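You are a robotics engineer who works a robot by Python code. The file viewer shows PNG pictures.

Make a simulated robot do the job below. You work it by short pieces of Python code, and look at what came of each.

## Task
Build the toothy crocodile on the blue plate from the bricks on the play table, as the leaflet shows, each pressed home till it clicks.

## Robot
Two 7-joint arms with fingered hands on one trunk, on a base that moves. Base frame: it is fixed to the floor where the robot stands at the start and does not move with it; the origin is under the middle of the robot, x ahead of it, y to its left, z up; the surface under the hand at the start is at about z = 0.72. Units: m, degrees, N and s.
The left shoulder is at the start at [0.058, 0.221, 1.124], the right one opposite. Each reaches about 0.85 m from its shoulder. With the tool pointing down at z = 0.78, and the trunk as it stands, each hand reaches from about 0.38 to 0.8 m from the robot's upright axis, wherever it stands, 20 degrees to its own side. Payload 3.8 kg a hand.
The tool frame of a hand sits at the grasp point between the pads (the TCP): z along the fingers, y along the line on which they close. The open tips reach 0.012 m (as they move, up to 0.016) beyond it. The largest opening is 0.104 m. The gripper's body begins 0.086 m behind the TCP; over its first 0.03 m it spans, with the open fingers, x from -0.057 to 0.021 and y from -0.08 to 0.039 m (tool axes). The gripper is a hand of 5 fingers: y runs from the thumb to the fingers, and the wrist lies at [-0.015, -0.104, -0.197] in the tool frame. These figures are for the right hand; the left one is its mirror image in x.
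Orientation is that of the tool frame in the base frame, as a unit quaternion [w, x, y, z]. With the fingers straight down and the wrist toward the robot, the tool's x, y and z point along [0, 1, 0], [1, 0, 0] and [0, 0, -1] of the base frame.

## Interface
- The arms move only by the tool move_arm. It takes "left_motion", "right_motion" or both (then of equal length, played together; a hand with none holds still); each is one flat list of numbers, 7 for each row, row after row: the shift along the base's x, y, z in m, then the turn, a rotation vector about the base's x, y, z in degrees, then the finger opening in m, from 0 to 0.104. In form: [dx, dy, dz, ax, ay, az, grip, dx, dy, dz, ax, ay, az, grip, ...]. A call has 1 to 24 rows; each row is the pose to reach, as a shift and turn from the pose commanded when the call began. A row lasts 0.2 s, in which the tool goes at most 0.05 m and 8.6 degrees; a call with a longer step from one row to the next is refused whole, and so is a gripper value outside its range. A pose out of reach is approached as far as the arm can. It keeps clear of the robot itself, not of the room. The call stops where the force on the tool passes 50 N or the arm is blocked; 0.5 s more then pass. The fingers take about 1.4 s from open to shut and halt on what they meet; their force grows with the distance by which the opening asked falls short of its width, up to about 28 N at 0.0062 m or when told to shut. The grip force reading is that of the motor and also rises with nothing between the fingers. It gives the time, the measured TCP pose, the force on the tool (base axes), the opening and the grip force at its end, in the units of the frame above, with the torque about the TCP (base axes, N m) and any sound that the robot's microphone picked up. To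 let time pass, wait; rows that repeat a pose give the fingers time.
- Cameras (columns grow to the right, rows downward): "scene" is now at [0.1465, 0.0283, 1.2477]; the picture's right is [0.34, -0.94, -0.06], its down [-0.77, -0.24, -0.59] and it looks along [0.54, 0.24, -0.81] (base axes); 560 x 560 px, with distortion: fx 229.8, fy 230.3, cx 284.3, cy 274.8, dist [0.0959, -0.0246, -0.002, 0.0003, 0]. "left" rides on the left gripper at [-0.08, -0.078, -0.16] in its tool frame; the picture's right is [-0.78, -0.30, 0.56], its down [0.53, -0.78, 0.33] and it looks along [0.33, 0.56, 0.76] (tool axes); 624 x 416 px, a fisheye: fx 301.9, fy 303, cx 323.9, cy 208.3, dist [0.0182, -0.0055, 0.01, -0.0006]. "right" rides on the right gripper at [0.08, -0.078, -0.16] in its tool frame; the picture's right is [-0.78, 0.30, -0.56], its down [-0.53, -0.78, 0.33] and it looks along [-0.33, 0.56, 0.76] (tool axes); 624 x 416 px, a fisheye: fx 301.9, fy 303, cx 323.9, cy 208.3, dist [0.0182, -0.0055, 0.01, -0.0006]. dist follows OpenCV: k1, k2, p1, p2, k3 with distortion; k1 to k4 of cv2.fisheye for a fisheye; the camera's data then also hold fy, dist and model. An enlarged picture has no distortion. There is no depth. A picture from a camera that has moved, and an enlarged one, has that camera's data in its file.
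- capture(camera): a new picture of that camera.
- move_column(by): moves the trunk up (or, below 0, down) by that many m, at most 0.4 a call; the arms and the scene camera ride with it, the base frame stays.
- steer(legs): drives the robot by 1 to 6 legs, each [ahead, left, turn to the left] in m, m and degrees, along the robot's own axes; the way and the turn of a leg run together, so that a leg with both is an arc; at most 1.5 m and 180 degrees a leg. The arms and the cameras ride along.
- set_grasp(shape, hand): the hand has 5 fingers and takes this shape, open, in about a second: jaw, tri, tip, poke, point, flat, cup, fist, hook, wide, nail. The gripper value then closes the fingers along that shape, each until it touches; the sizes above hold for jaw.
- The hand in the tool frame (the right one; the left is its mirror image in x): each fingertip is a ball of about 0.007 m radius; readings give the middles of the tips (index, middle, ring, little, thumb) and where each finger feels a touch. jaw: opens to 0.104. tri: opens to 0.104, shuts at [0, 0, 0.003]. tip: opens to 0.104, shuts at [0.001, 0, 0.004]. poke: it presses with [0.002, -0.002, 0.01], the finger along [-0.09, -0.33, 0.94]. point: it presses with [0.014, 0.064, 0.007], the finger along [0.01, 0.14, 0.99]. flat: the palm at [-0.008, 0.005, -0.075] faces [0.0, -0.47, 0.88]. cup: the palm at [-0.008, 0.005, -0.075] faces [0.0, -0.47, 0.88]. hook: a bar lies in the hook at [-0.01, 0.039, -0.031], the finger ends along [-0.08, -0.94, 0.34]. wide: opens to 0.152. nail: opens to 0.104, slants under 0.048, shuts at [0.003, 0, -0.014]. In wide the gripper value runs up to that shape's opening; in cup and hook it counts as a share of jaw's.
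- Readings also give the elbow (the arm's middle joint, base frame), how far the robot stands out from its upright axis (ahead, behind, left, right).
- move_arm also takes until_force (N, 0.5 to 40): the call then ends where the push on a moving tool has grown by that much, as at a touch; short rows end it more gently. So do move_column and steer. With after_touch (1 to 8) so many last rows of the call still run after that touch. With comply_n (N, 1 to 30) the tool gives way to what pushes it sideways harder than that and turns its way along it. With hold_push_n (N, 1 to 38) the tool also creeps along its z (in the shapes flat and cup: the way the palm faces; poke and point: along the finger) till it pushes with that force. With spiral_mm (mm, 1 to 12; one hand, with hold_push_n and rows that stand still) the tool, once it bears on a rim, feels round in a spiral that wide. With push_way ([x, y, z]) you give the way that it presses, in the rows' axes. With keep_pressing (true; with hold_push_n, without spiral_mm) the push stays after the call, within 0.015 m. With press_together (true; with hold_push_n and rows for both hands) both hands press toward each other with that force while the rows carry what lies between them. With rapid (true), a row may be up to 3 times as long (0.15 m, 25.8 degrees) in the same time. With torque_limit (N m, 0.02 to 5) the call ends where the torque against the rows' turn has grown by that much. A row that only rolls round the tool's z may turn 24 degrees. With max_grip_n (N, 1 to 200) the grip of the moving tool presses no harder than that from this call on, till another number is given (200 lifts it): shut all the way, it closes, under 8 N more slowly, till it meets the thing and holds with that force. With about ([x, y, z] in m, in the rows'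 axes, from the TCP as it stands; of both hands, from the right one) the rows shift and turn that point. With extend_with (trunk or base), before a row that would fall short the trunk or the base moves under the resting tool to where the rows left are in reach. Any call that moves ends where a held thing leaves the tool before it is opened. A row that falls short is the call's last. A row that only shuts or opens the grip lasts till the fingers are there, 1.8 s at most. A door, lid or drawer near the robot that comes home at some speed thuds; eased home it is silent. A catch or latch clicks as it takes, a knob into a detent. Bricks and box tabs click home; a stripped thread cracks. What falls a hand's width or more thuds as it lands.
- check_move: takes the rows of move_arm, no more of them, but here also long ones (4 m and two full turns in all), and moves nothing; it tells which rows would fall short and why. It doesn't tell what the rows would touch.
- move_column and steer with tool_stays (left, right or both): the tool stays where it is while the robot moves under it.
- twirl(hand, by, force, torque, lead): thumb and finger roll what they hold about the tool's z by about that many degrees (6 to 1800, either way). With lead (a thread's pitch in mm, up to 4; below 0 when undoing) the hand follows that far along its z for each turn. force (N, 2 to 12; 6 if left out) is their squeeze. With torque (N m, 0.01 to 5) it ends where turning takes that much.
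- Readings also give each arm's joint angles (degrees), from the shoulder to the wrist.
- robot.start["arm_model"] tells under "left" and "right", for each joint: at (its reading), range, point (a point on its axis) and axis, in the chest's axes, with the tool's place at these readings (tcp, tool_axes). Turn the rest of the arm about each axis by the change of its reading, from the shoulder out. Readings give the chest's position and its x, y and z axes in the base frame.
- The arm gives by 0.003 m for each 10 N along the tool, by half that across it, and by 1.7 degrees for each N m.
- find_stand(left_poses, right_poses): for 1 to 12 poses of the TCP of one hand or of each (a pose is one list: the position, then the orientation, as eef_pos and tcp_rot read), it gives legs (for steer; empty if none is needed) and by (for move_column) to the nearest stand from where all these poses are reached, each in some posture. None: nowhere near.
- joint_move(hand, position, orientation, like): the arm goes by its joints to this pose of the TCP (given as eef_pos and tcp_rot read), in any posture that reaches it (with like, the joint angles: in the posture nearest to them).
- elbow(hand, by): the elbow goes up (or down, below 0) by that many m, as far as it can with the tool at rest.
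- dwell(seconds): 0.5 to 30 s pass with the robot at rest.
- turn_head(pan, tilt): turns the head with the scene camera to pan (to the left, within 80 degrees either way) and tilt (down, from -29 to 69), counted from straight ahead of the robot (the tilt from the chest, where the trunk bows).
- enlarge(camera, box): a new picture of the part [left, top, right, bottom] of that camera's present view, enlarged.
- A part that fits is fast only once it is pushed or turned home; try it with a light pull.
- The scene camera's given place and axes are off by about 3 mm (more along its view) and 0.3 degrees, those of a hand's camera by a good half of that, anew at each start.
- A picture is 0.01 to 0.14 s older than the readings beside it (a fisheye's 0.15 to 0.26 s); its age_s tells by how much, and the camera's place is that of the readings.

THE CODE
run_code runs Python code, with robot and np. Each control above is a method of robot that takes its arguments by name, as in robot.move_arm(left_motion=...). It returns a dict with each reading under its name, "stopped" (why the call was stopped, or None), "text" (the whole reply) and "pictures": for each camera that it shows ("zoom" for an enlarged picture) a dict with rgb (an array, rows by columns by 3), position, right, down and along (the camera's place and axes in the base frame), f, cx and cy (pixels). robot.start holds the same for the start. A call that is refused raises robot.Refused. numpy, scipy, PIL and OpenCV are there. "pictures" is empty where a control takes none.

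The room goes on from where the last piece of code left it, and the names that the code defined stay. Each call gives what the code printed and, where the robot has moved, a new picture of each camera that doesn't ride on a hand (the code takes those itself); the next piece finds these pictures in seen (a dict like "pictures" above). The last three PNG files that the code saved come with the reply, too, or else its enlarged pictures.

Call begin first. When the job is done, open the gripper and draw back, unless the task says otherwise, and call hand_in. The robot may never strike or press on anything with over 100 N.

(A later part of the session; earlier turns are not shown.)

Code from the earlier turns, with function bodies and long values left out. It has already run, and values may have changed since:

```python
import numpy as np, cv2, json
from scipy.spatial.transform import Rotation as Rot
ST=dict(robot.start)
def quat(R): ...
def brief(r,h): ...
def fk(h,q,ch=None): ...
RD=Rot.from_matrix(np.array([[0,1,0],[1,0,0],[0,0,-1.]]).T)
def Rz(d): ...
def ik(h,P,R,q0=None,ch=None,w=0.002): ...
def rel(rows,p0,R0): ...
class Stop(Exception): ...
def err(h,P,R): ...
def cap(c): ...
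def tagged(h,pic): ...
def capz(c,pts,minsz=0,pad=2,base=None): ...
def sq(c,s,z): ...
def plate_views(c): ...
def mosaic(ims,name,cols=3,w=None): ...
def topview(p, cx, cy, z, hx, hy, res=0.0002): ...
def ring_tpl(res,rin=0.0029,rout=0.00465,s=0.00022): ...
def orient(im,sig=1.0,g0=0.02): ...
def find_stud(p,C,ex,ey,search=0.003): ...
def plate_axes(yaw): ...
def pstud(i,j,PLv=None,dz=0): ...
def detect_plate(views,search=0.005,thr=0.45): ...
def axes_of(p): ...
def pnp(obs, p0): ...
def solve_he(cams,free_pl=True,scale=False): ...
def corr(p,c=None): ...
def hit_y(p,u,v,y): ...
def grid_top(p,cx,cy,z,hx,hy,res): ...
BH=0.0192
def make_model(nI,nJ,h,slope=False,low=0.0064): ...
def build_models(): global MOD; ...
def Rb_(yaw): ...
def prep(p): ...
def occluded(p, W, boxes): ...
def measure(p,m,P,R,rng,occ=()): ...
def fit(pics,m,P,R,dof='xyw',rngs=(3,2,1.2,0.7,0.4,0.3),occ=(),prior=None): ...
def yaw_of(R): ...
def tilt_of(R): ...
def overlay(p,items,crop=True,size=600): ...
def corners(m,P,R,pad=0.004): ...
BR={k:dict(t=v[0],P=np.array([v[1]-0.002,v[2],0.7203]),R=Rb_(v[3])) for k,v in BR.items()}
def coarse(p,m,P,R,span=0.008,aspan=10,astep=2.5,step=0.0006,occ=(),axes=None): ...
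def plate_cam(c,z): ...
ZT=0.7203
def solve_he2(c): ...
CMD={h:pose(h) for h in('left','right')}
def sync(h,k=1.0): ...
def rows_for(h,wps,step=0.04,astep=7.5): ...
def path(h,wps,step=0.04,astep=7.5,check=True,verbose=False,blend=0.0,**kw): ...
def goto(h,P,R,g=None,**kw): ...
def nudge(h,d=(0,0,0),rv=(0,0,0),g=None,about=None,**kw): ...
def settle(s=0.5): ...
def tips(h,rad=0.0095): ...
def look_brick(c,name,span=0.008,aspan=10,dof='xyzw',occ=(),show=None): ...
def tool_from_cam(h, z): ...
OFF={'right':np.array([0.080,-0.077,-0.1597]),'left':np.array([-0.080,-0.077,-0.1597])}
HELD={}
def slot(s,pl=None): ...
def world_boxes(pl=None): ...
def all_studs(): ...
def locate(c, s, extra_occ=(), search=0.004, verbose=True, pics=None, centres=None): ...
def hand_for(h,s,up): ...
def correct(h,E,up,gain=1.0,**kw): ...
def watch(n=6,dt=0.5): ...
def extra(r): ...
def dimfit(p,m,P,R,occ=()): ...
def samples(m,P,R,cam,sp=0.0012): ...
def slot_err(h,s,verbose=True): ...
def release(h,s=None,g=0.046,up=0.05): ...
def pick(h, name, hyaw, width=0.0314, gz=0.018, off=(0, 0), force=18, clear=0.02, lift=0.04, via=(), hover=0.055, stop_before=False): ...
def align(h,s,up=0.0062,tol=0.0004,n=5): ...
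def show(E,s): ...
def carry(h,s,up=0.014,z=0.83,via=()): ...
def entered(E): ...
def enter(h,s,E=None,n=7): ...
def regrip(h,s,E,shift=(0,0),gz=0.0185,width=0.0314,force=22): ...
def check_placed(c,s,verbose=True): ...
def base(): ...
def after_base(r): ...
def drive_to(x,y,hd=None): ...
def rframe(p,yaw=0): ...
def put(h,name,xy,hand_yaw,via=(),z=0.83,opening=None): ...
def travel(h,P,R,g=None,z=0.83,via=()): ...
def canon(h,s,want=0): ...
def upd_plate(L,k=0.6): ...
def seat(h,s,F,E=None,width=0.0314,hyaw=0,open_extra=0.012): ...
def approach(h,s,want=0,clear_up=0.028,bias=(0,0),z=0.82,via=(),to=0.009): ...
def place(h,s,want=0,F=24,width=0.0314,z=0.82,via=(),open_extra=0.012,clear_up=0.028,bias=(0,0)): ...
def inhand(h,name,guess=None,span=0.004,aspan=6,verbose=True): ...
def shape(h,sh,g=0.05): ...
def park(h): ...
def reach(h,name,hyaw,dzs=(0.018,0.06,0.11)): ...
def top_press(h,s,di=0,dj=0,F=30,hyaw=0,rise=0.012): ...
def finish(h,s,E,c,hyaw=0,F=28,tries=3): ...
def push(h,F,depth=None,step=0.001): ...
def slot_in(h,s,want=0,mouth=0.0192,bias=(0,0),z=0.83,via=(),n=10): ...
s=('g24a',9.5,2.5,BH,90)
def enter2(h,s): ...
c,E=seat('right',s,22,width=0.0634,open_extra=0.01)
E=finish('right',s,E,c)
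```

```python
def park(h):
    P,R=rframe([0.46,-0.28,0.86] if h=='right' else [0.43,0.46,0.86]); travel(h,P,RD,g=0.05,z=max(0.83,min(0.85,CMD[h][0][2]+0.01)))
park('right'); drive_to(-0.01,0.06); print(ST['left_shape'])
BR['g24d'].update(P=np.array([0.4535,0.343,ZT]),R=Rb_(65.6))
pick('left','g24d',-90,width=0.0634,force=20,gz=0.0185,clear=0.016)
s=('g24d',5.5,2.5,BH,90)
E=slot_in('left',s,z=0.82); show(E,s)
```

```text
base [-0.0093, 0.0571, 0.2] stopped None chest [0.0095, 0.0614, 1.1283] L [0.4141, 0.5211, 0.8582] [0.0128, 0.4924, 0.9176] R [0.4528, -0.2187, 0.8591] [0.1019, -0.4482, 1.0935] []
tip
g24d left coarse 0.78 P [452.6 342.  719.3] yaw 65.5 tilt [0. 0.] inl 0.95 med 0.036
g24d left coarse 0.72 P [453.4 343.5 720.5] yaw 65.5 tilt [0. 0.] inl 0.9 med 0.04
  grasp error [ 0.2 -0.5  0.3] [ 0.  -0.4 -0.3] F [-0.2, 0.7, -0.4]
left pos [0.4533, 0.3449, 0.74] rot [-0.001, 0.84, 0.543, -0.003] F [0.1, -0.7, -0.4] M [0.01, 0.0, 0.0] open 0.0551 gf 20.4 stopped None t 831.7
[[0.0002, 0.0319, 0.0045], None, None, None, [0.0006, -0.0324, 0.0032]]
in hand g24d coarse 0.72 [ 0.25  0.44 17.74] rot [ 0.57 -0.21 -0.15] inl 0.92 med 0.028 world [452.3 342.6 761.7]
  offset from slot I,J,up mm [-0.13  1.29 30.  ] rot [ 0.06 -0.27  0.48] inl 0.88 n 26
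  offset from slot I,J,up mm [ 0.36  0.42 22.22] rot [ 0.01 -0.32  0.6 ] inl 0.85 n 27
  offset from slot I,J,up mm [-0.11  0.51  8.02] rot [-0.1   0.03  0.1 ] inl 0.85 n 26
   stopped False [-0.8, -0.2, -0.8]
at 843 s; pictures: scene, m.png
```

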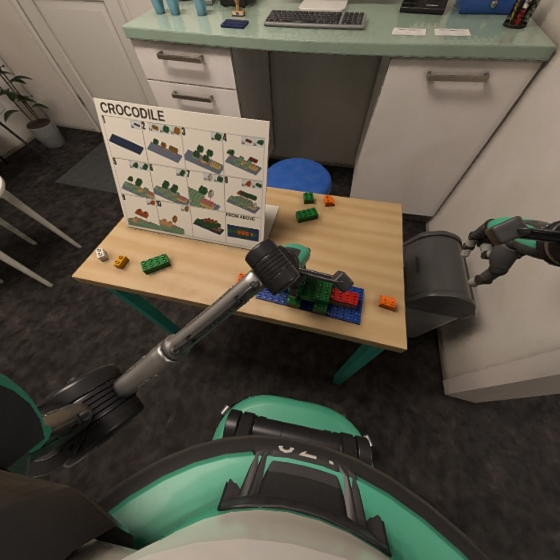

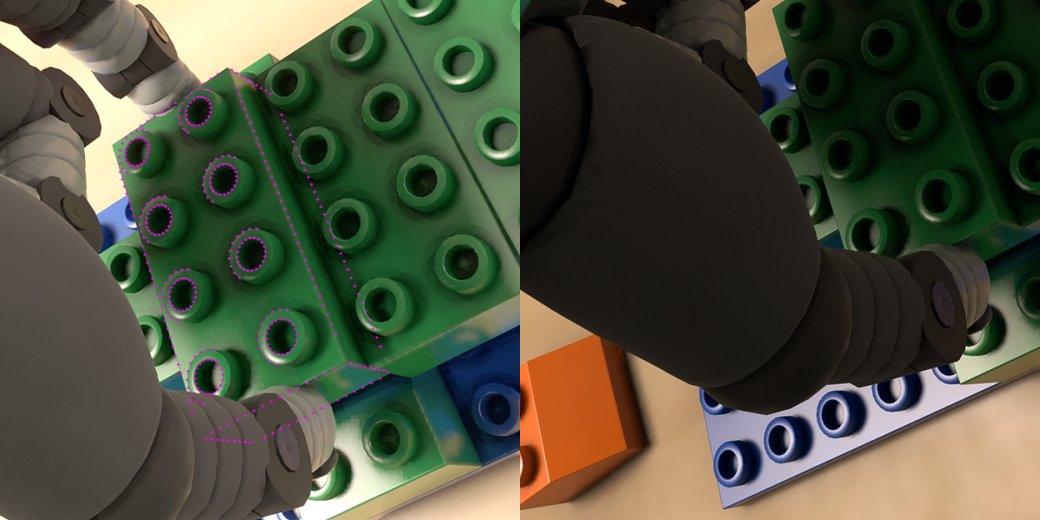

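```python
correct('left',E,0.0065,gain=0.7); settle()
E=enter2('left',s); c,E=seat('left',s,22,width=0.0634,open_extra=0.01); E=finish('left',s,E,c)
```

```text
push 3.5 ['stopped in row 8 (left hand): '] F [0.3, 0.3, 0.6]
  offset from slot I,J,up mm [ 0.08 -0.2   3.69] rot [-0.   -0.01 -0.  ] inl 0.87 n 24
push 22 ['heard: click', 'stopped in row 21 (left hand):'] F [0.5, -0.6, 4.8]
  offset from slot I,J,up mm [-0.1   0.04  0.03] rot [ 0.09  0.06 -0.17] inl 0.9 n 25
  placed g24d I,J,up mm [-0.53  0.56 -0.72] rot [ 0.41  0.3  -0.21] inl 0.97 n 28 plate [416.6  67.8 730.9] -6.02
CLICKED g24d 13
at 856 s; pictures: scene, m.png
```

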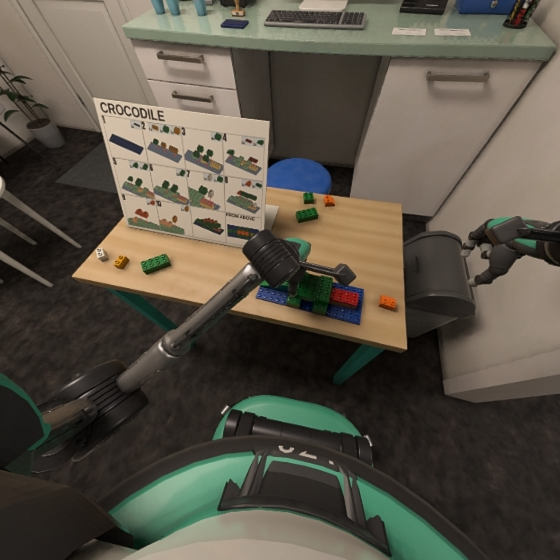

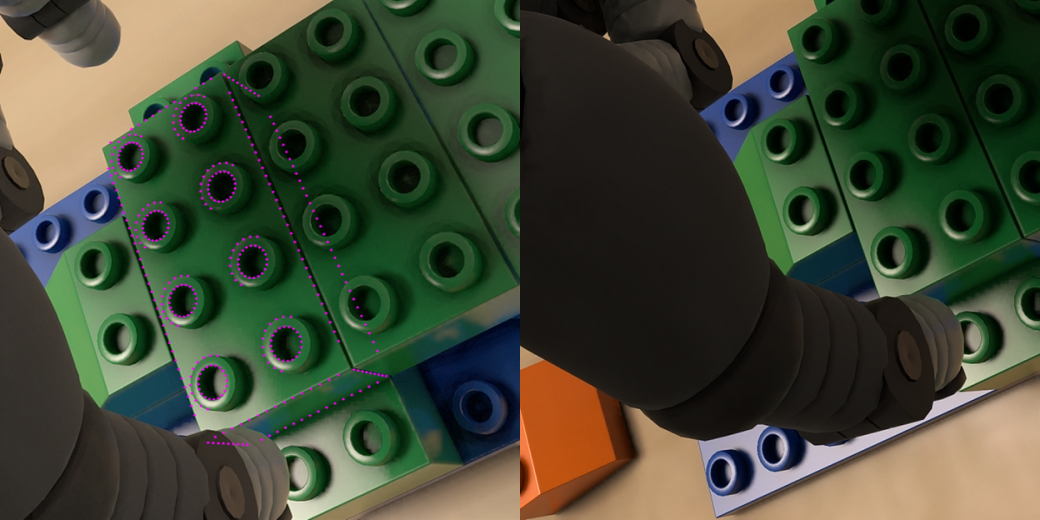

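```python
goto('right',[0.42,-0.32,0.86],RD); print(ST['right_elbow'],ST['stands out'])
pick('left','white',0,force=18,gz=0.0185,clear=0.016,via=[([0.43,0.45,0.83],Rz(15)*RD)])
s=('white',14,2.5,BH+0.0064,0)
canon('left',s); print(robot.find_stand(left_poses=[list(hand_for('left',s,u)[0])+quat(hand_for('left',s,u)[1]) for u in(0,0.03,0.06)])['text'])
E=place('left',s,F=16,z=0.825,via=[([0.43,0.45,0.825],Rz(15)*RD)],clear_up=0.014,open_extra=0.01); print(ST['left_joint angles'])
```

```text
[0.0269, -0.4462, 1.1717] [0.489, 0.358, 0.358, 0.578]
white left coarse 0.65 P [440.9 636.4 721. ] yaw 40.6 tilt [0. 0.] inl 0.99 med 0.033
white left coarse 0.65 P [440.7 636.4 720.6] yaw 40.4 tilt [0. 0.] inl 0.89 med 0.03
  grasp error [ 0.3 -0.   0.1] [-0.   0.2 -0. ] F [-0.1, 0.8, 0.8]
left pos [0.4417, 0.6376, 0.7391] rot [0.002, 0.419, 0.908, 0.002] F [0.9, 0.3, 0.5] M [0.03, 0.01, 0.01] open 0.0251 gf 18.0 stopped None t 867.9
[[0.0003, 0.0159, 0.0042], None, None, None, [0.0002, -0.0135, 0.003]]
in hand white coarse 0.54 [ 0.03  1.02 18.59] rot [0.13 0.1  0.19] inl 0.97 med 0.041 world [440.7 638.7 761. ]
legs: []
by: 0.0
  offset from slot I,J,up mm [ 0.41 -0.29 13.87] rot [-0.75 -0.03 -1.34] inl 0.98 n 31
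  offset from slot I,J,up mm [ 0.28 -0.39 13.64] rot [0.02 0.13 0.18] inl 0.99 n 30
  offset from slot I,J,up mm [-0.49 -0.3   9.42] rot [-0.04  0.19  0.17] inl 0.98 n 27
  offset from slot I,J,up mm [0.88 0.11 7.43] rot [ 0.33 -0.6   1.94] inl 0.98 n 27
  offset from slot I,J,up mm [-0.88 -0.2   6.19] rot [-0.01  0.28 -1.01] inl 0.98 n 31
  offset from slot I,J,up mm [0.63 0.47 5.72] rot [ 0.09 -0.07 -0.22] inl 0.98 n 22
  offset from slot I,J,up mm [-0.26  0.28  6.27] rot [ 0.08  0.06 -0.26] inl 0.98 n 30
push 3.5 ['stopped in row 10 (left hand):'] F [-0.2, -0.2, 0.9]
  offset from slot I,J,up mm [-0.13  0.08  2.64] rot [ 0.1   0.1  -0.34] inl 0.98 n 20
push 16 ['heard: click', 'stopped in row 15 (left hand):'] F [0.9, -0.3, 3.3]
  offset from slot I,J,up mm [-0.17  0.12 -0.37] rot [ 0.23 -0.36 -0.48] inl 0.98 n 21
  placed white I,J,up mm [ 0.01 -0.03  0.26] rot [ 0.21 -0.13 -0.31] inl 0.97 n 25 plate [416.   66.2 730.9] -6.36
CLICKED white 14
[30.8, -0.1, -56.9, 109.6, -11.7, -97.3, 48.9]
at 895 s; pictures: scene, m.png
```

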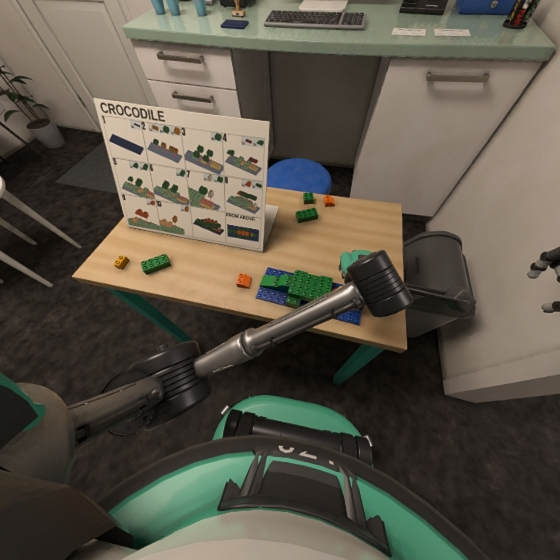

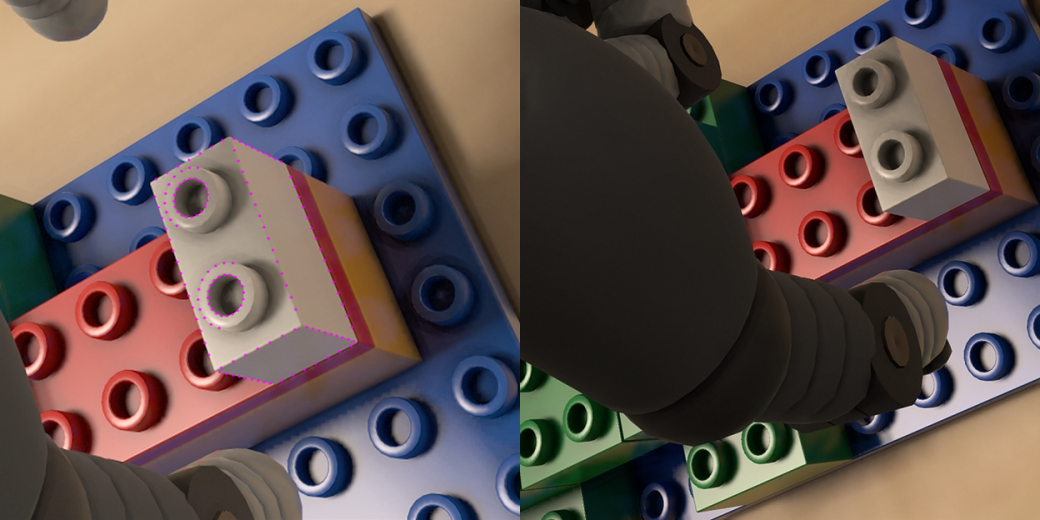

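```python
def pick(h,name,hyaw,width=0.0314,gz=0.0185,off=(0,0),force=18,clear=0.018,lift=0.04,via=(),hover=0.055,stop_before=False,tilt=0,z=0.83,span=0.011):
    b=BR[name]; m=MOD[b['t']]; ims=[]
    def tgt(P,R):
        Rh=Rz(yaw_of(R)+hyaw)*Rot.from_euler('x',tilt,degrees=True)*RD
        return P+R.apply([off[0],off[1],0])-Rh.apply([0,0,0.0035])-[0,0,0.0035],Rh
    P,R=tgt(b['P'],b['R']); travel(h,P+[0,0,hover],R,width+clear,via=via,z=z); settle()
    Pb,Rb2,info,zz=look_brick(h,name,span=span,occ=tips(h)); ims.append(overlay(zz,[(m,Pb,Rb2)]))
    if info['inl']<0.65: mosaic(ims,'m.png'); raise Stop('poor fit')
    b.update(P=Pb,R=Rb2); tp,tR=tool_from_cam(h,zz); P,R=tgt(Pb,Rb2); c,C=CMD[h]
    P=c+(P-tp); R=R*tR.inv()*C
    path(h,[(P+[0,0,0.04],R)]); r=path(h,[(P+[0,0,gz],R)],step=0.006,until_force=6); settle()
    if r['stopped']: raise Stop('touched on the way down')
    for it in range(3):
        Pb,Rb2,info,zz=look_brick(h,name,span=0.004,aspan=5,occ=tips(h)); tp,tR=tool_from_cam(h,zz); P,R=tgt(Pb,Rb2)
        e=P+[0,0,gz]-tp; a=np.degrees((R*tR.inv()).as_rotvec()); print('  grasp error',(e*1000).round(1),a.round(1),'F',ST[h+'_contact_force'])
        if info['inl']<0.55 or np.abs(e).max()>0.005: mosaic(ims+[overlay(zz,[(m,Pb,Rb2)])],'m.png'); raise Stop('poor fit or far off')
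        if np.abs(e).max()<0.0007 and abs(a[2])<1: break
        if it<2: nudge(h,e,a); settle()
    HELD[h]=(name,tR.inv().apply(Pb-tp),tR.inv()*Rb2); ims.append(overlay(zz,[(m,Pb,Rb2)]))
    if stop_before: mosaic(ims,'m.png'); return
    nudge(h,g=width+0.004); r=nudge(h,g=0.0,max_grip_n=force); r=settle(); brief(r,h)
    nudge(h,[0,0,0.008],step=0.004); nudge(h,[0,0,lift-0.008],step=0.015); r=settle(); print(r.get(h+'_touch'))
    P,R,info,zz=inhand(h,name); ims.append(overlay(zz,[(m,P,R)])); mosaic(ims,'m.png',w=450)
    if info['inl']<0.6: raise Stop('not held as expected')
    return info
def canon(h,s,want=0):
    name,gp,gR=HELD[h]; t=BR[name]['t']; sy={'22':(0,90,180,270),'s2':(0,),'s3':(0,)}.get(t,(0,180)); best=None
    for a in sy:
        g2=gR*Rz(a); tR=Rb_(s[4])*g2.inv(); d=(tR*(Rz(want)*RD).inv()).magnitude()
        if best is None or d<best[0]: best=(d,g2)
    if best[0]>0.45: raise Stop('hand yaw does not suit')
    HELD[h]=(name,gp,best[1])
travel('left',[0.42,0.45,0.85],RD,g=0.05,z=0.84,via=[([0.44,0.25,0.84],RD)])
goto('right',[0.45,-0.18,0.85],RD)
drive_to(0.085,0.12)
ims=[]
for n in('g22c','o1','g24c','o2'):
    P,R,info,z=look_brick('scene',n,span=0.012,dof='xyw'); ims.append(overlay(z,[(MOD[BR[n]['t']],P,R)]))
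    if info['inl']>0.4: BR[n].update(P=P,R=R)
mosaic(ims,'m.png',cols=4,w=320)
for n,hy,t in(('g22c',0,15),('o1',180,0)):
    b=BR[n]; R=Rz(yaw_of(b['R'])+hy)*Rot.from_euler('x',t,degrees=True)*RD
    print(n,ik('right',b['P']+[0,0,0.018],R),'camera',b['P']+[0,0,0.018]+R.apply(OFF['right']))
```

```text
base [0.0871, 0.126, 0.5] stopped None chest [0.1049, 0.1242, 1.1278] L [0.516, 0.5145, 0.8493] [0.0998, 0.5717, 0.9377] R [0.5449, -0.1152, 0.8499] [0.2193, -0.3752, 1.0669] []
g22c scene coarse 0.83 P [762.3 113.1 720.3] yaw 13.2 tilt [0. 0.] inl 0.85 med 0.092
o1 scene coarse 0.88 P [760.   44.1 720.3] yaw -165.8 tilt [0. 0.] inl 0.77 med 0.088
g24c scene coarse 0.86 P [685.8 108.8 720.3] yaw 25.4 tilt [0. 0.] inl 0.85 med 0.066
o2 scene coarse 0.85 P [ 424.2 -116.3  720.3] yaw -101.3 tilt [0. 0.] inl 0.96 med 0.039
g22c (array([ 70.98189229,  15.74076412, -72.4798573 ,  54.52890836,
        57.69620522, -41.65492215,  31.22561766]), np.float64(0.004469529930886229)) camera [0.67917366 0.13052875 0.91326388]
o1 (array([ 69.95411562,  22.14963648, -71.81824964,  63.54894604,
        43.61550991, -50.14629027,  32.79356689]), np.float64(0.0026362666329722427)) camera [0.66575246 0.1027219  0.898     ]
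at 902 s; pictures: scene, m.png
```

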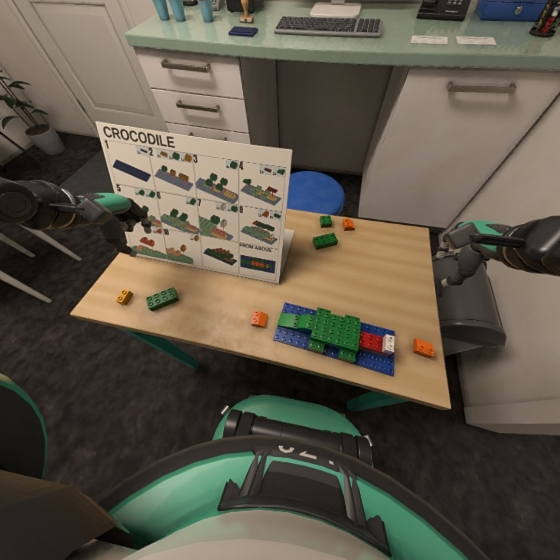

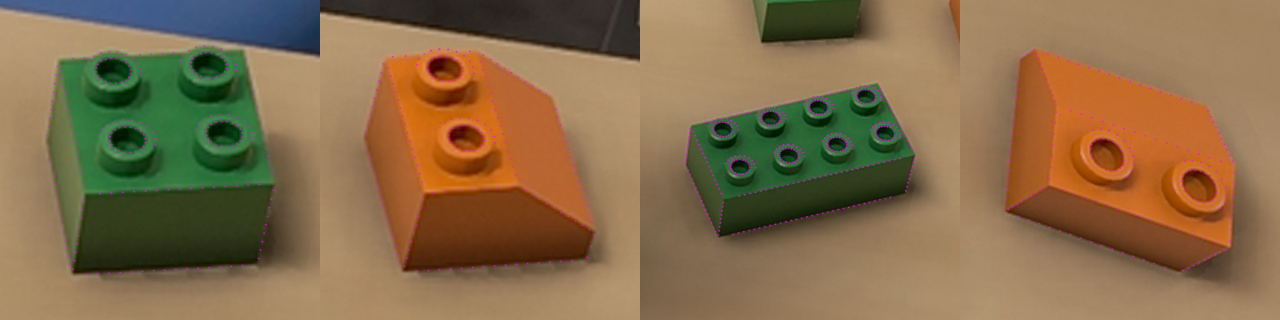

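```python
pick('right','o1',180,off=(0.003,0),gz=0.018,clear=0.016)
put('right','o1',(0.54,-0.06),110,z=0.80,via=[([0.62,-0.03,0.80],Rz(50)*RD)]); print(ST['right_joint angles'],ST['right_elbow'])
```

```text
o1 right coarse 0.82 P [760.8  44.4 720.1] yaw -166.2 tilt [0. 0.] inl 0.94 med 0.05
o1 right coarse 0.77 P [759.9  44.4 720.9] yaw -166.0 tilt [0. 0.] inl 0.91 med 0.047
  grasp error [-0.5  0.1  0.2] [-0.5  0.3  0.1] F [-0.3, 0.7, 0.2]
right pos [0.7592, 0.0476, 0.7381] rot [-0.001, 0.616, 0.788, 0.006] F [-1.8, 0.1, 1.5] M [0.03, 0.0, 0.0] open 0.0229 gf 18.0 stopped None t 910.4
[[0.0036, 0.0155, 0.0051], None, None, None, [0.0045, -0.0156, 0.0028]]
in hand o1 coarse 0.40 [ 2.74 -0.06 17.46] rot [ 2.86  1.02 -1.02] inl 0.91 med 0.032 world [759.3  50.2 762.3]
set down [1.2 0.2 0.1] True
o1 right coarse 0.71 P [545.4 -59.6 721. ] yaw -69.8 tilt [0. 0.] inl 0.98 med 0.063
[57.6, 54.1, -57.5, 94.1, 103.5, -78.1, -81.8] [0.2985, -0.3189, 1.006]
at 924 s; pictures: scene, m.png
```

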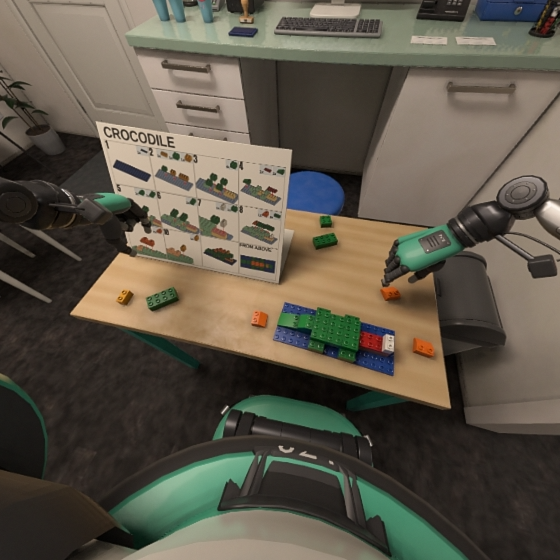

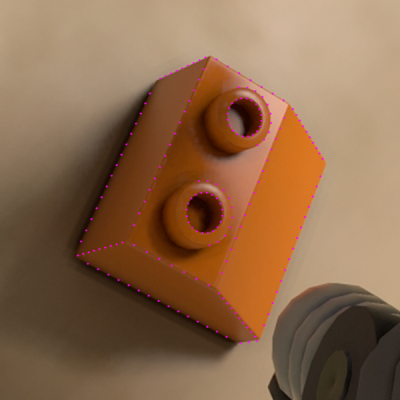

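```python
pick('right','g22c',0,tilt=15,clear=0.015,z=0.81,via=[([0.64,0.0,0.81],Rz(30)*Rot.from_euler('x',10,degrees=True)*RD)]); print(ST['right_joint angles'],ST['right_elbow'])
c,C=CMD['right']; path('right',[(c+[0,-0.01,0.04],C),([0.55,0.0,0.83],Rz(0)*Rot.from_euler('x',15,degrees=True)*RD)],blend=0.3)
drive_to(0.01,0.07,0)
```

```text
g22c right coarse 0.73 P [762.7 113.3 721.2] yaw 13.1 tilt [0. 0.] inl 0.98 med 0.032
g22c right coarse 0.72 P [762.2 112.8 722.4] yaw 13.1 tilt [0. 0.] inl 0.97 med 0.028
  grasp error [ 0.   0.8 -0.2] [ 0.1  0.1 -0.3] F [0.0, -0.8, -0.5]
g22c right coarse 0.73 P [763.3 113.3 721.6] yaw 13.1 tilt [0. 0.] inl 0.96 med 0.029
  grasp error [ 0.3 -0.1 -0.5] [ 0.1 -0.4  0.2] F [-0.6, -0.4, -0.3]
right pos [0.762, 0.1129, 0.7406] rot [-0.104, 0.618, 0.775, 0.078] F [-0.5, 1.0, 0.1] M [-0.01, 0.02, 0.02] open 0.0257 gf 18.3 stopped None t 935.7
[[0.0007, 0.0149, 0.0039], None, None, None, [-0.0003, -0.0163, 0.0032]]
in hand g22c coarse 0.64 [-4.4   0.37 17.81] rot [-15.16  -0.74  -1.08] inl 0.9 med 0.027 world [763.9 112.4 761.3]
[69.8, 16.4, -63.4, 59.8, 52.7, -50.2, 30.9] [0.398, -0.1556, 0.9888]
base [0.0071, 0.0678, 0.2] stopped None chest [0.0254, 0.0679, 1.1273] L [0.438, 0.4566, 0.8515] [0.0249, 0.5172, 0.9371] R [0.4726, -0.0586, 0.8306] [0.187, -0.3949, 1.008] []
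at 942 s; pictures: scene, m.png
```

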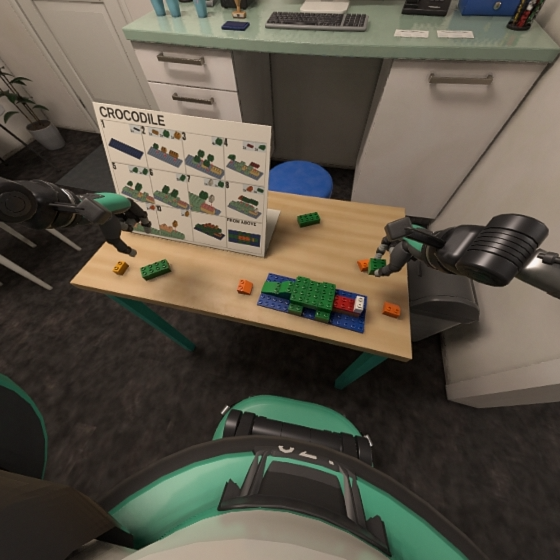

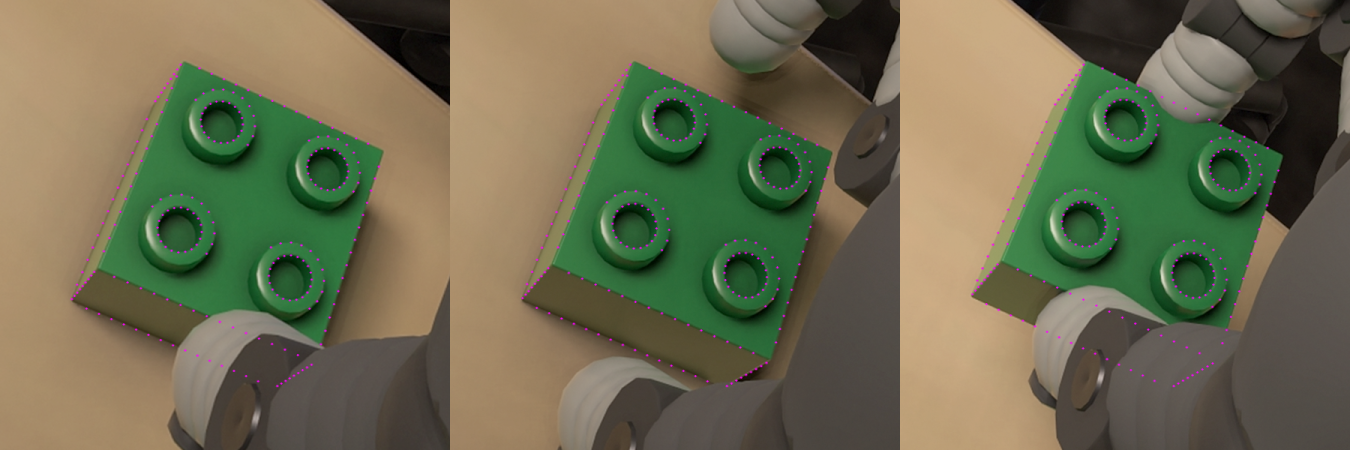

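```python
s=('g22c',11.5,2.5,BH+0.0064,0)
E=place('right',s,F=22,z=0.82,clear_up=0.022,bias=(0.0015,0),open_extra=0.01); print(ST['right_joint angles'])
```

```text
offset from slot I,J,up mm [ 0.77 -1.16 20.59] rot [0.14 0.36 1.9 ] inl 0.89 n 40
  offset from slot I,J,up mm [ 1.91  0.67 21.37] rot [ 0.07 -0.24  0.13] inl 0.86 n 42
  offset from slot I,J,up mm [ 2.23  0.09 21.02] rot [-1.03 -0.29  0.14] inl 0.89 n 42
  offset from slot I,J,up mm [ 1.22  0.62 19.66] rot [-0.31 -0.02 -0.12] inl 0.89 n 43
  offset from slot I,J,up mm [ 1.76 -0.55  9.  ] rot [ 0.06  0.16 -0.12] inl 0.87 n 39
  offset from slot I,J,up mm [0.13 0.12 6.94] rot [ 0.07  0.72 -0.1 ] inl 0.86 n 39
push 3.5 ['stopped in row 7 (right hand):'] F [-1.0, -1.0, 1.9]
  offset from slot I,J,up mm [0.49 0.07 3.07] rot [-0.28 -1.38 -0.24] inl 0.85 n 38
off the commanded pose by [-0.001  -0.0001 -0.0116] [-0.5  0.8 -0.1]
  push ended at [-0.5, -1.4, 20.6] unloading
push 22 ['heard: click'] F [0.9, 1.3, 2.8]
  offset from slot I,J,up mm [ 1.12 -3.16 -0.76] rot [-7.63 -2.55 -1.37] inl 0.67 n 38
  placed g22c I,J,up mm [ 0.11 -0.06  0.41] rot [ 0.38 -0.38 -0.18] inl 0.99 n 41 plate [418.2  67.4 731.6] -6.68
CLICKED g22c 15
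[42.7, 50.4, -65.5, 136.0, 14.5, -79.4, 88.5]
at 965 s; pictures: scene, m.png
```

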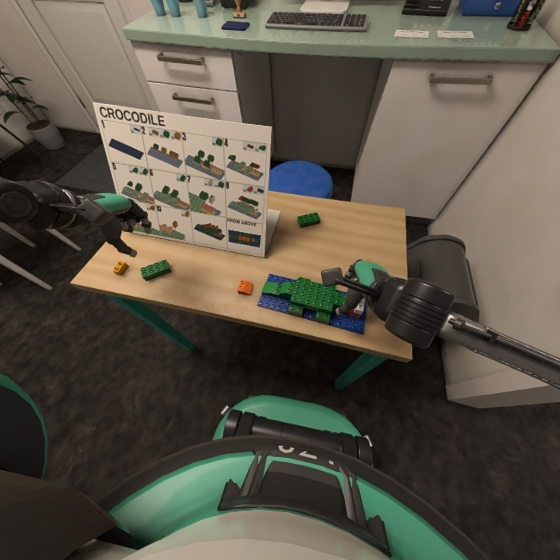

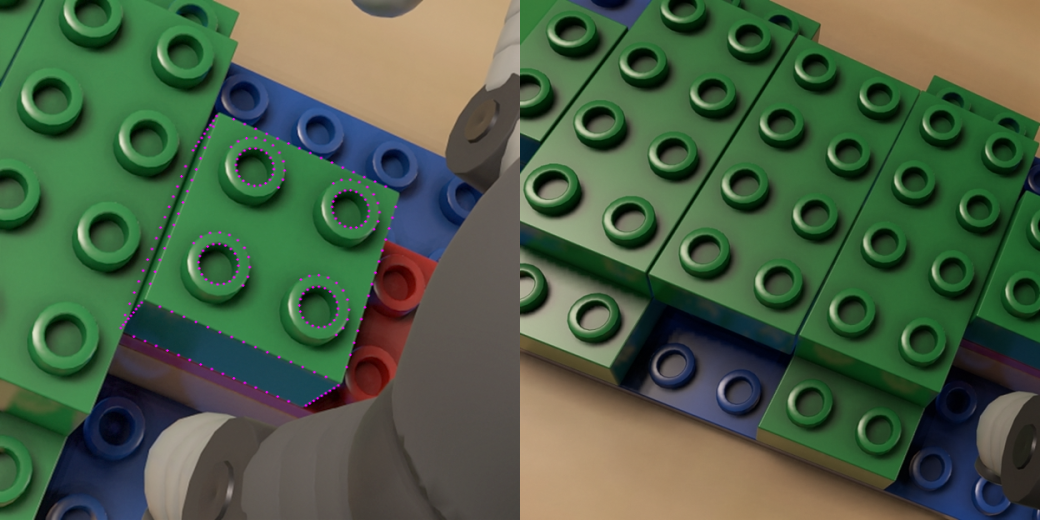

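```python
c,C=CMD['right']; goto('right',[0.46,0.0,0.84],RD); shape('right','tri')
pick('right','g24c',0,z=0.81); print(ST['right_joint angles'])
s=('g24c',8.5,2.5,2*BH,0)
E=place('right',s,F=26,z=0.83,clear_up=0.016,bias=(-0.0012,0),open_extra=0.01); print(ST['right_joint angles'])
```

```text
g24c right coarse 0.81 P [686.6 109.1 720.8] yaw 25.3 tilt [0. 0.] inl 0.92 med 0.029
g24c right coarse 0.58 P [685.7 108.9 721.1] yaw 25.2 tilt [0. 0.] inl 0.77 med 0.034
  grasp error [-0.3 -0.3  0.1] [ 0.1  0.2 -0.1] F [-0.1, -0.6, 0.3]
right pos [0.6864, 0.1102, 0.7399] rot [0.003, 0.535, 0.845, 0.0] F [-0.7, -0.1, 0.2] M [-0.01, 0.03, 0.03] open 0.0263 gf 18.5 stopped None t 977.8
[[0.0079, 0.0175, 0.004], [-0.0086, 0.017, 0.004], None, None, [0.0002, -0.0148, 0.0026]]
in hand g24c coarse 0.51 [-0.8   1.57 18.04] rot [-1.07  1.08 -0.72] inl 0.73 med 0.023 world [688.6 108.8 761.9]
[73.4, 4.5, -66.1, 50.8, 44.1, -53.2, 20.3]
  offset from slot I,J,up mm [-0.52  1.46 15.99] rot [0.11 0.72 0.2 ] inl 0.73 n 40
  offset from slot I,J,up mm [-2.11 -0.03 15.83] rot [0.26 0.2  0.2 ] inl 0.73 n 40
  offset from slot I,J,up mm [-0.91  0.2  15.25] rot [-0.26  0.09  0.5 ] inl 0.74 n 40
  offset from slot I,J,up mm [-1.06  0.43  8.9 ] rot [-0.12 -0.34  0.03] inl 0.73 n 40
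  offset from slot I,J,up mm [-0.22  0.11  6.43] rot [0.19 0.27 0.06] inl 0.72 n 40
push 3.5 ['stopped in row 8 (right hand):'] F [0.2, -1.1, 1.1]
  offset from slot I,J,up mm [ 0.11 -0.02  3.64] rot [0.06 0.07 0.27] inl 0.72 n 38
push 26 ['heard: click', 'stopped in row 22 (right hand)'] F [1.2, 0.3, 4.7]
  offset from slot I,J,up mm [-0.06 -0.03  0.15] rot [0.21 0.15 0.3 ] inl 0.73 n 35
  placed g24c I,J,up mm [-0.1   0.06  0.12] rot [0.18 0.09 0.3 ] inl 1.0 n 34 plate [417.3  68.1 730.7] -6.34
CLICKED g24c 16
[53.7, 29.8, -73.1, 127.1, 13.4, -103.2, 83.1]
at 1002 s; pictures: scene, m.png
```

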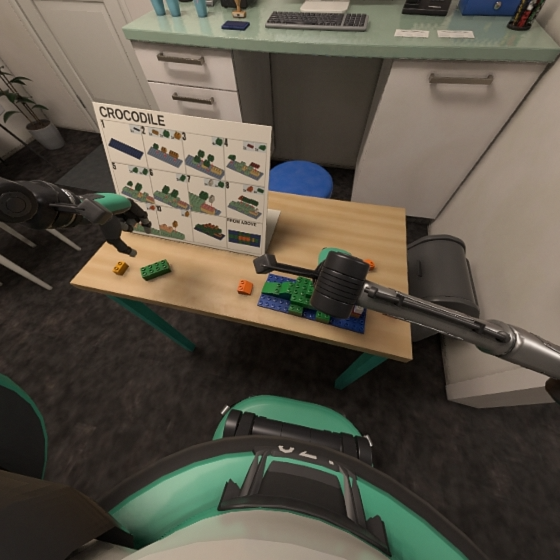

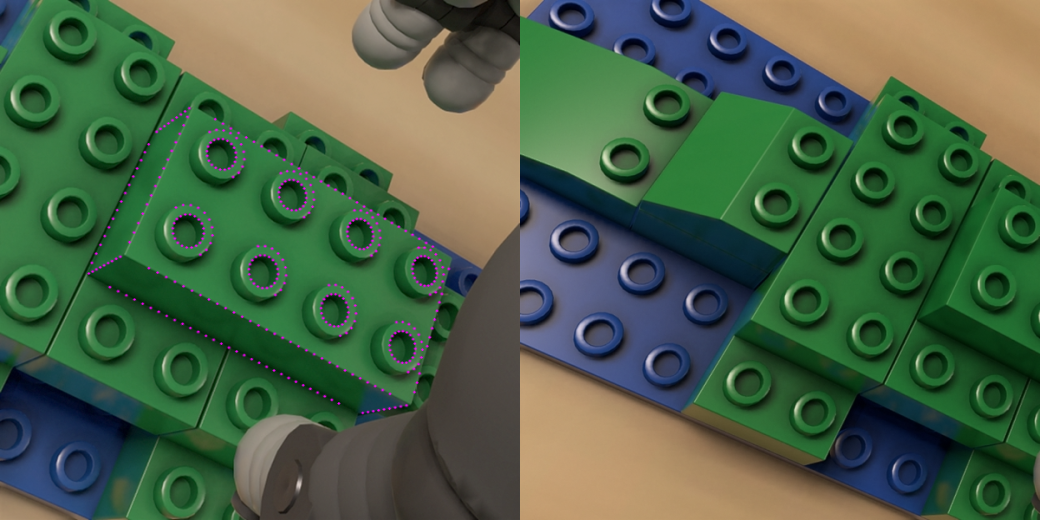

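```python
travel('right',[0.43,-0.31,0.86],RD,g=0.05,z=0.84,via=[([0.47,-0.15,0.85],RD)]); print(ST['right_elbow'],ST['stands out'])
shape('left','tri'); BR['g24e'].update(P=np.array([0.4365,0.484,ZT]),R=Rb_(37.3))
pick('left','g24e',0)
s=('g24e',12.5,2.5,2*BH+0.0064,0)
E=place('left',s,F=26,z=0.835,clear_up=0.022,bias=(0.0013,0),open_extra=0.01,via=[([0.44,0.30,0.835],Rz(10)*RD)]); print(ST['left_joint angles'])
```

```text
[0.0375, -0.4356, 1.1847] [0.486, 0.365, 0.519, 0.576]
g24e left coarse 0.76 P [435.7 484.2 720.4] yaw 37.6 tilt [0. 0.] inl 0.96 med 0.064
g24e left coarse 0.58 P [436.3 483.9 720.7] yaw 37.5 tilt [0. 0.] inl 0.81 med 0.042
  grasp error [-0.4  0.1  0.4] [0.2 0.3 0.2] F [-0.4, -0.1, 0.0]
left pos [0.4371, 0.4845, 0.7377] rot [0.004, 0.445, 0.896, 0.0] F [-0.2, 1.0, -0.3] M [-0.01, 0.02, 0.02] open 0.0259 gf 18.0 stopped None t 1015.6
[[-0.0088, 0.0151, 0.0038], [0.0088, 0.0143, 0.0045], None, None, [-0.0003, -0.0172, 0.0033]]
in hand g24e coarse 0.49 [ 0.65 -0.56 17.93] rot [ 0.94  0.14 -1.  ] inl 0.76 med 0.041 world [436.6 484.2 761.5]
  offset from slot I,J,up mm [-1.85 -0.42 21.44] rot [-0.41 -0.11  0.28] inl 0.74 n 19
  offset from slot I,J,up mm [ 0.91  1.   22.03] rot [-0.01  0.1   0.35] inl 0.75 n 20
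  offset from slot I,J,up mm [ 1.82 -0.87 21.32] rot [ 0.12  0.15 -0.19] inl 0.74 n 22
  offset from slot I,J,up mm [ 0.77  0.61 19.68] rot [-0.1   0.03 -0.18] inl 0.74 n 19
  offset from slot I,J,up mm [1.81 0.37 8.66] rot [-0.02 -0.1   0.1 ] inl 0.75 n 23
  offset from slot I,J,up mm [ 0.15 -0.17  6.44] rot [ 0.06 -0.18  0.04] inl 0.74 n 25
push 3.5 ['stopped in row 8 (left hand): '] F [-0.7, 0.4, 0.4]
  offset from slot I,J,up mm [-0.07 -0.13  3.49] rot [-0.05  0.21 -0.17] inl 0.74 n 25
off the commanded pose by [-0.0004  0.0023 -0.0114] [0.6 0.5 0.1]
  push ended at [-0.8, 0.6, 20.9] unloading
push 26 ['heard: click'] F [-0.5, -0.8, 3.6]
  offset from slot I,J,up mm [-0.04 -0.14  0.14] rot [-0.04  0.06 -0.08] inl 0.73 n 26
  placed g24e I,J,up mm [-0.1   0.03  0.19] rot [-0.   -0.01 -0.17] inl 0.94 n 15 plate [416.4  66.3 730.6] -6.38
CLICKED g24e 17
[32.7, 4.5, -59.0, 115.6, -7.6, -100.3, 52.4]
at 1044 s; pictures: scene, m.png
```

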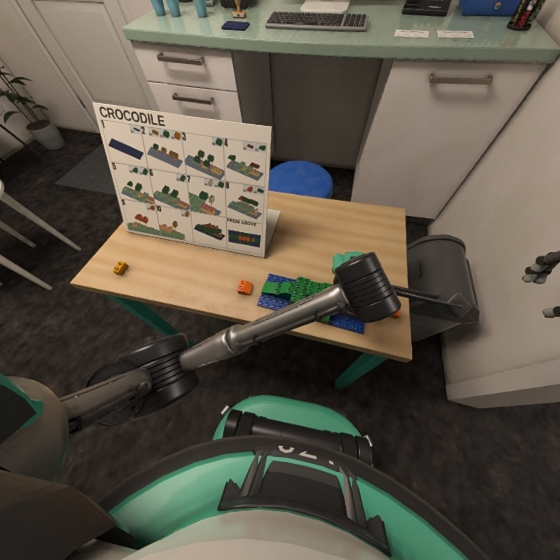

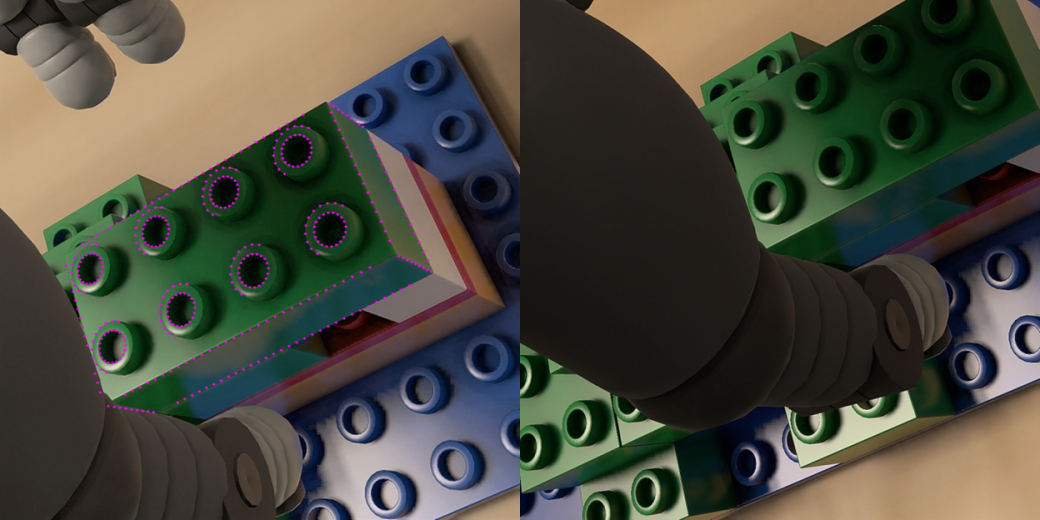

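```python
c,C=CMD['left']; goto('left',[0.46,0.03,0.845],Rz(-15)*RD); shape('left','tip')
pick('left','o1',0,off=(0.003,0),gz=0.0182,clear=0.016,z=0.84,force=20); print(ST['left_joint angles'])
s=('o1',5.5,2.5,2*BH,0)
approach('left',s,0,0.028,(-0.0016,0),0.84); E=align('left',s,tol=0.0005); upd_plate(E['L']); E=enter('left',s)
c,E=seat('left',s,20,open_extra=0.01); E=finish('left',s,E,c,tries=0)
```

```text
o1 left coarse 0.82 P [543.8 -60.3 721.2] yaw -69.9 tilt [0. 0.] inl 1.0 med 0.034
o1 left coarse 0.74 P [544.5 -59.6 721. ] yaw -70.0 tilt [0. 0.] inl 0.96 med 0.04
  grasp error [ 0.3  0.1 -0.3] [-0.5  0.2 -0.5] F [0.1, 0.2, -0.8]
left pos [0.5412, -0.0606, 0.7406] rot [-0.003, 0.984, 0.177, 0.004] F [0.8, -0.1, -0.2] M [-0.02, -0.03, -0.02] open 0.0258 gf 20.1 stopped None t 1056.6
[[-0.0026, 0.0156, 0.0038], None, None, None, [-0.003, -0.0148, 0.0027]]
in hand o1 coarse 0.53 [1.000e-02 4.900e-01 1.812e+01] rot [-2.22  0.05  0.85] inl 0.89 med 0.03 world [541.2 -60.7 762.2]
[57.3, 2.3, -53.3, 72.5, 50.7, -66.6, -21.3]
  offset from slot I,J,up mm [ 1.41 -0.78 28.76] rot [-0.35  0.24 -0.8 ] inl 0.84 n 32
  offset from slot I,J,up mm [-2.31  0.87 27.34] rot [ 0.29  0.39 -0.39] inl 0.88 n 34
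  offset from slot I,J,up mm [-1.39 -0.35 27.03] rot [-0.16 -0.26  0.17] inl 0.86 n 32
  offset from slot I,J,up mm [-1.83  0.17  8.48] rot [-0.14  0.03  0.25] inl 0.88 n 31
  offset from slot I,J,up mm [0.21 0.61 6.49] rot [0.33 0.81 0.15] inl 0.89 n 32
  offset from slot I,J,up mm [-0.23 -0.11  5.84] rot [ 0.02 -0.38 -0.28] inl 0.87 n 29
push 3.5 ['stopped in row 8 (left hand): '] F [-0.1, -0.4, 1.4]
  offset from slot I,J,up mm [-0.31  0.05  3.43] rot [0.06 0.79 0.08] inl 0.87 n 29
push 20 ['heard: click', 'stopped in row 18 (left hand):'] F [0.5, 0.0, 4.9]
  offset from slot I,J,up mm [-0.52  0.31 -0.17] rot [ 0.12  0.9  -0.08] inl 0.92 n 29
  placed o1 I,J,up mm [-0.35  0.18  0.01] rot [ 0.24  0.85 -0.04] inl 1.0 n 27 plate [416.1  67.1 730.9] -7.33
CLICKED o1 18
at 1081 s; pictures: scene, m.png
```

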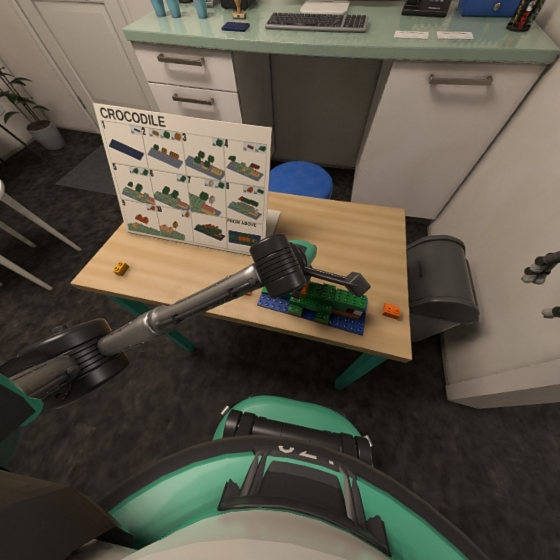

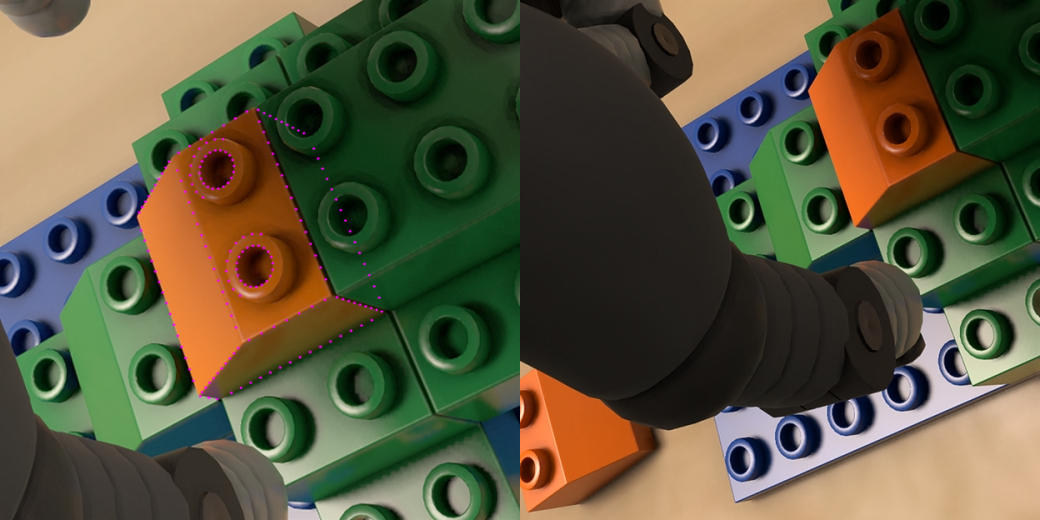

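```python
BR['o3'].update(P=np.array([0.424,0.240,ZT]),R=Rb_(-179.2))
pick('left','o3',180,off=(0.003,0),gz=0.0182,clear=0.016,z=0.82,force=18)
put('left','o3',(0.535,0.06),-100,z=0.83,via=[([0.48,0.16,0.83],Rz(-50)*RD)]); print(ST['left_joint angles'])
c,C=CMD['left']; path('left',[(np.r_[c[:2],0.84],C),([0.46,0.20,0.84],Rz(-40)*RD),([0.44,0.40,0.85],RD),([0.43,0.50,0.85],RD)],blend=0.3)
```

```text
o3 left coarse 0.77 P [422.2 240.1 720.8] yaw -179.1 tilt [0. 0.] inl 0.9 med 0.049
o3 left coarse 0.73 P [424.3 239.8 720.1] yaw -179.0 tilt [0. 0.] inl 0.9 med 0.034
  grasp error [-0.5 -0.   0.3] [-0.1 -0.1  0.1] F [0.4, 0.0, -0.8]
left pos [0.4236, 0.2414, 0.7373] rot [-0.002, 0.702, 0.712, 0.0] F [-0.4, -0.3, 0.5] M [0.01, 0.03, 0.01] open 0.0261 gf 18.0 stopped None t 1089.5
[[0.0001, 0.0172, 0.004], None, None, None, [0.0013, -0.0139, 0.0034]]
in hand o3 coarse 0.62 [-2.03  1.83 17.5 ] rot [ 0.31  0.55 -0.  ] inl 0.95 med 0.03 world [424.2 239.7 760.5]
set down [ 1.1 -0.5 -0.6] True
o3 left coarse 0.76 P [534.7  59.5 720.6] yaw 80.7 tilt [0. 0.] inl 0.93 med 0.044
[59.7, 14.9, -48.8, 70.6, 77.2, -81.1, -62.7]
at 1108 s; pictures: scene, m.png
```

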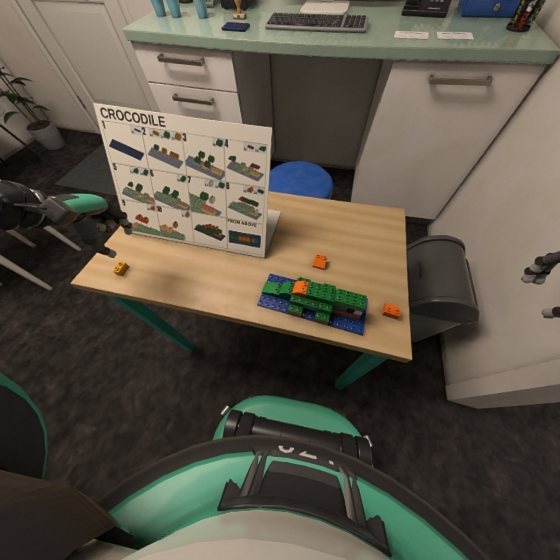

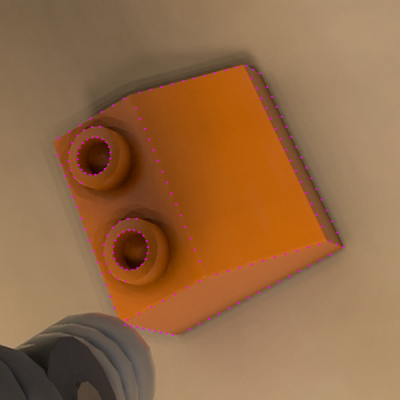

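```python
after_base(robot.move_column(by=0.04))
goto('right',[0.48,-0.15,0.86],Rz(20)*RD); shape('right','tip')
pick('right','o3',0,off=(0.003,0),gz=0.0182,clear=0.016,z=0.85,force=20); print(ST['right_joint angles'])
s=('o3',9.5,2.5,3*BH,0)
approach('right',s,0,0.016,(-0.0012,0),0.85); E=align('right',s,tol=0.0005); upd_plate(E['L']); E=enter('right',s)
c,E=seat('right',s,20,open_extra=0.01); E=finish('right',s,E,c,tries=0); print(ST['right_joint angles'])
```

```text
base [0.0076, 0.0681, 0.2] stopped None chest [0.0122, 0.0691, 1.1712] L [0.4312, 0.5012, 0.8893] [0.0083, 0.5218, 0.9941] R [0.4303, -0.31, 0.8976] [0.0477, -0.4394, 1.2313] []
o3 right coarse 0.81 P [536.6  60.2 721.6] yaw 80.3 tilt [0. 0.] inl 0.98 med 0.035
o3 right coarse 0.74 P [535.2  61.3 721.3] yaw 80.2 tilt [0. 0.] inl 0.9 med 0.053
  grasp error [ 0.3  0.6 -0.4] [ 0.  -0.  -0.2] F [-0.3, -0.4, 0.1]
right pos [0.5383, 0.0598, 0.7398] rot [0.0, 0.084, 0.996, -0.001] F [0.2, -0.4, 0.5] M [0.01, 0.03, -0.01] open 0.0245 gf 20.1 stopped None t 1122.9
[[-0.0001, 0.0164, 0.0039], None, None, None, [-0.0002, -0.0156, 0.0029]]
in hand o3 coarse 0.62 [ 2.43  1.13 18.46] rot [ 0.59 -0.48  0.23] inl 0.92 med 0.045 world [536.5  59.8 761.1]
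[55.9, 23.7, -59.1, 75.2, 76.7, -62.3, -45.1]
  offset from slot I,J,up mm [ 2.46 -1.11 16.76] rot [-0.73 -0.05  1.11] inl 0.9 n 40
  offset from slot I,J,up mm [-1.47  0.34 16.04] rot [0.23 0.28 0.11] inl 0.9 n 41
  offset from slot I,J,up mm [-2.04  0.39  8.48] rot [ 0.31  0.45 -0.95] inl 0.92 n 39
  offset from slot I,J,up mm [-0.59 -0.37  6.26] rot [-0.01 -0.15  0.06] inl 0.9 n 38
  offset from slot I,J,up mm [ 0.32 -0.02  5.96] rot [-0.02 -0.15  0.04] inl 0.92 n 39
push 3.5 ['stopped in row 8 (right hand):'] F [-0.5, 0.2, 1.3]
  offset from slot I,J,up mm [-0.05 -0.04  3.47] rot [-0.05  0.62  0.35] inl 0.92 n 39
push 20 ['heard: click', 'stopped in row 18 (right hand)'] F [0.1, -0.9, 3.8]
  offset from slot I,J,up mm [-0.07 -0.02  0.32] rot [0.02 0.72 0.41] inl 0.92 n 39
  placed o3 I,J,up mm [-0.07 -0.01  0.26] rot [0.03 0.86 0.45] inl 0.99 n 39 plate [417.2  68.  731.7] -7.31
CLICKED o3 19
[38.2, 28.2, -62.9, 124.0, 5.4, -101.2, 72.6]
at 1146 s; pictures: scene, m.png
```

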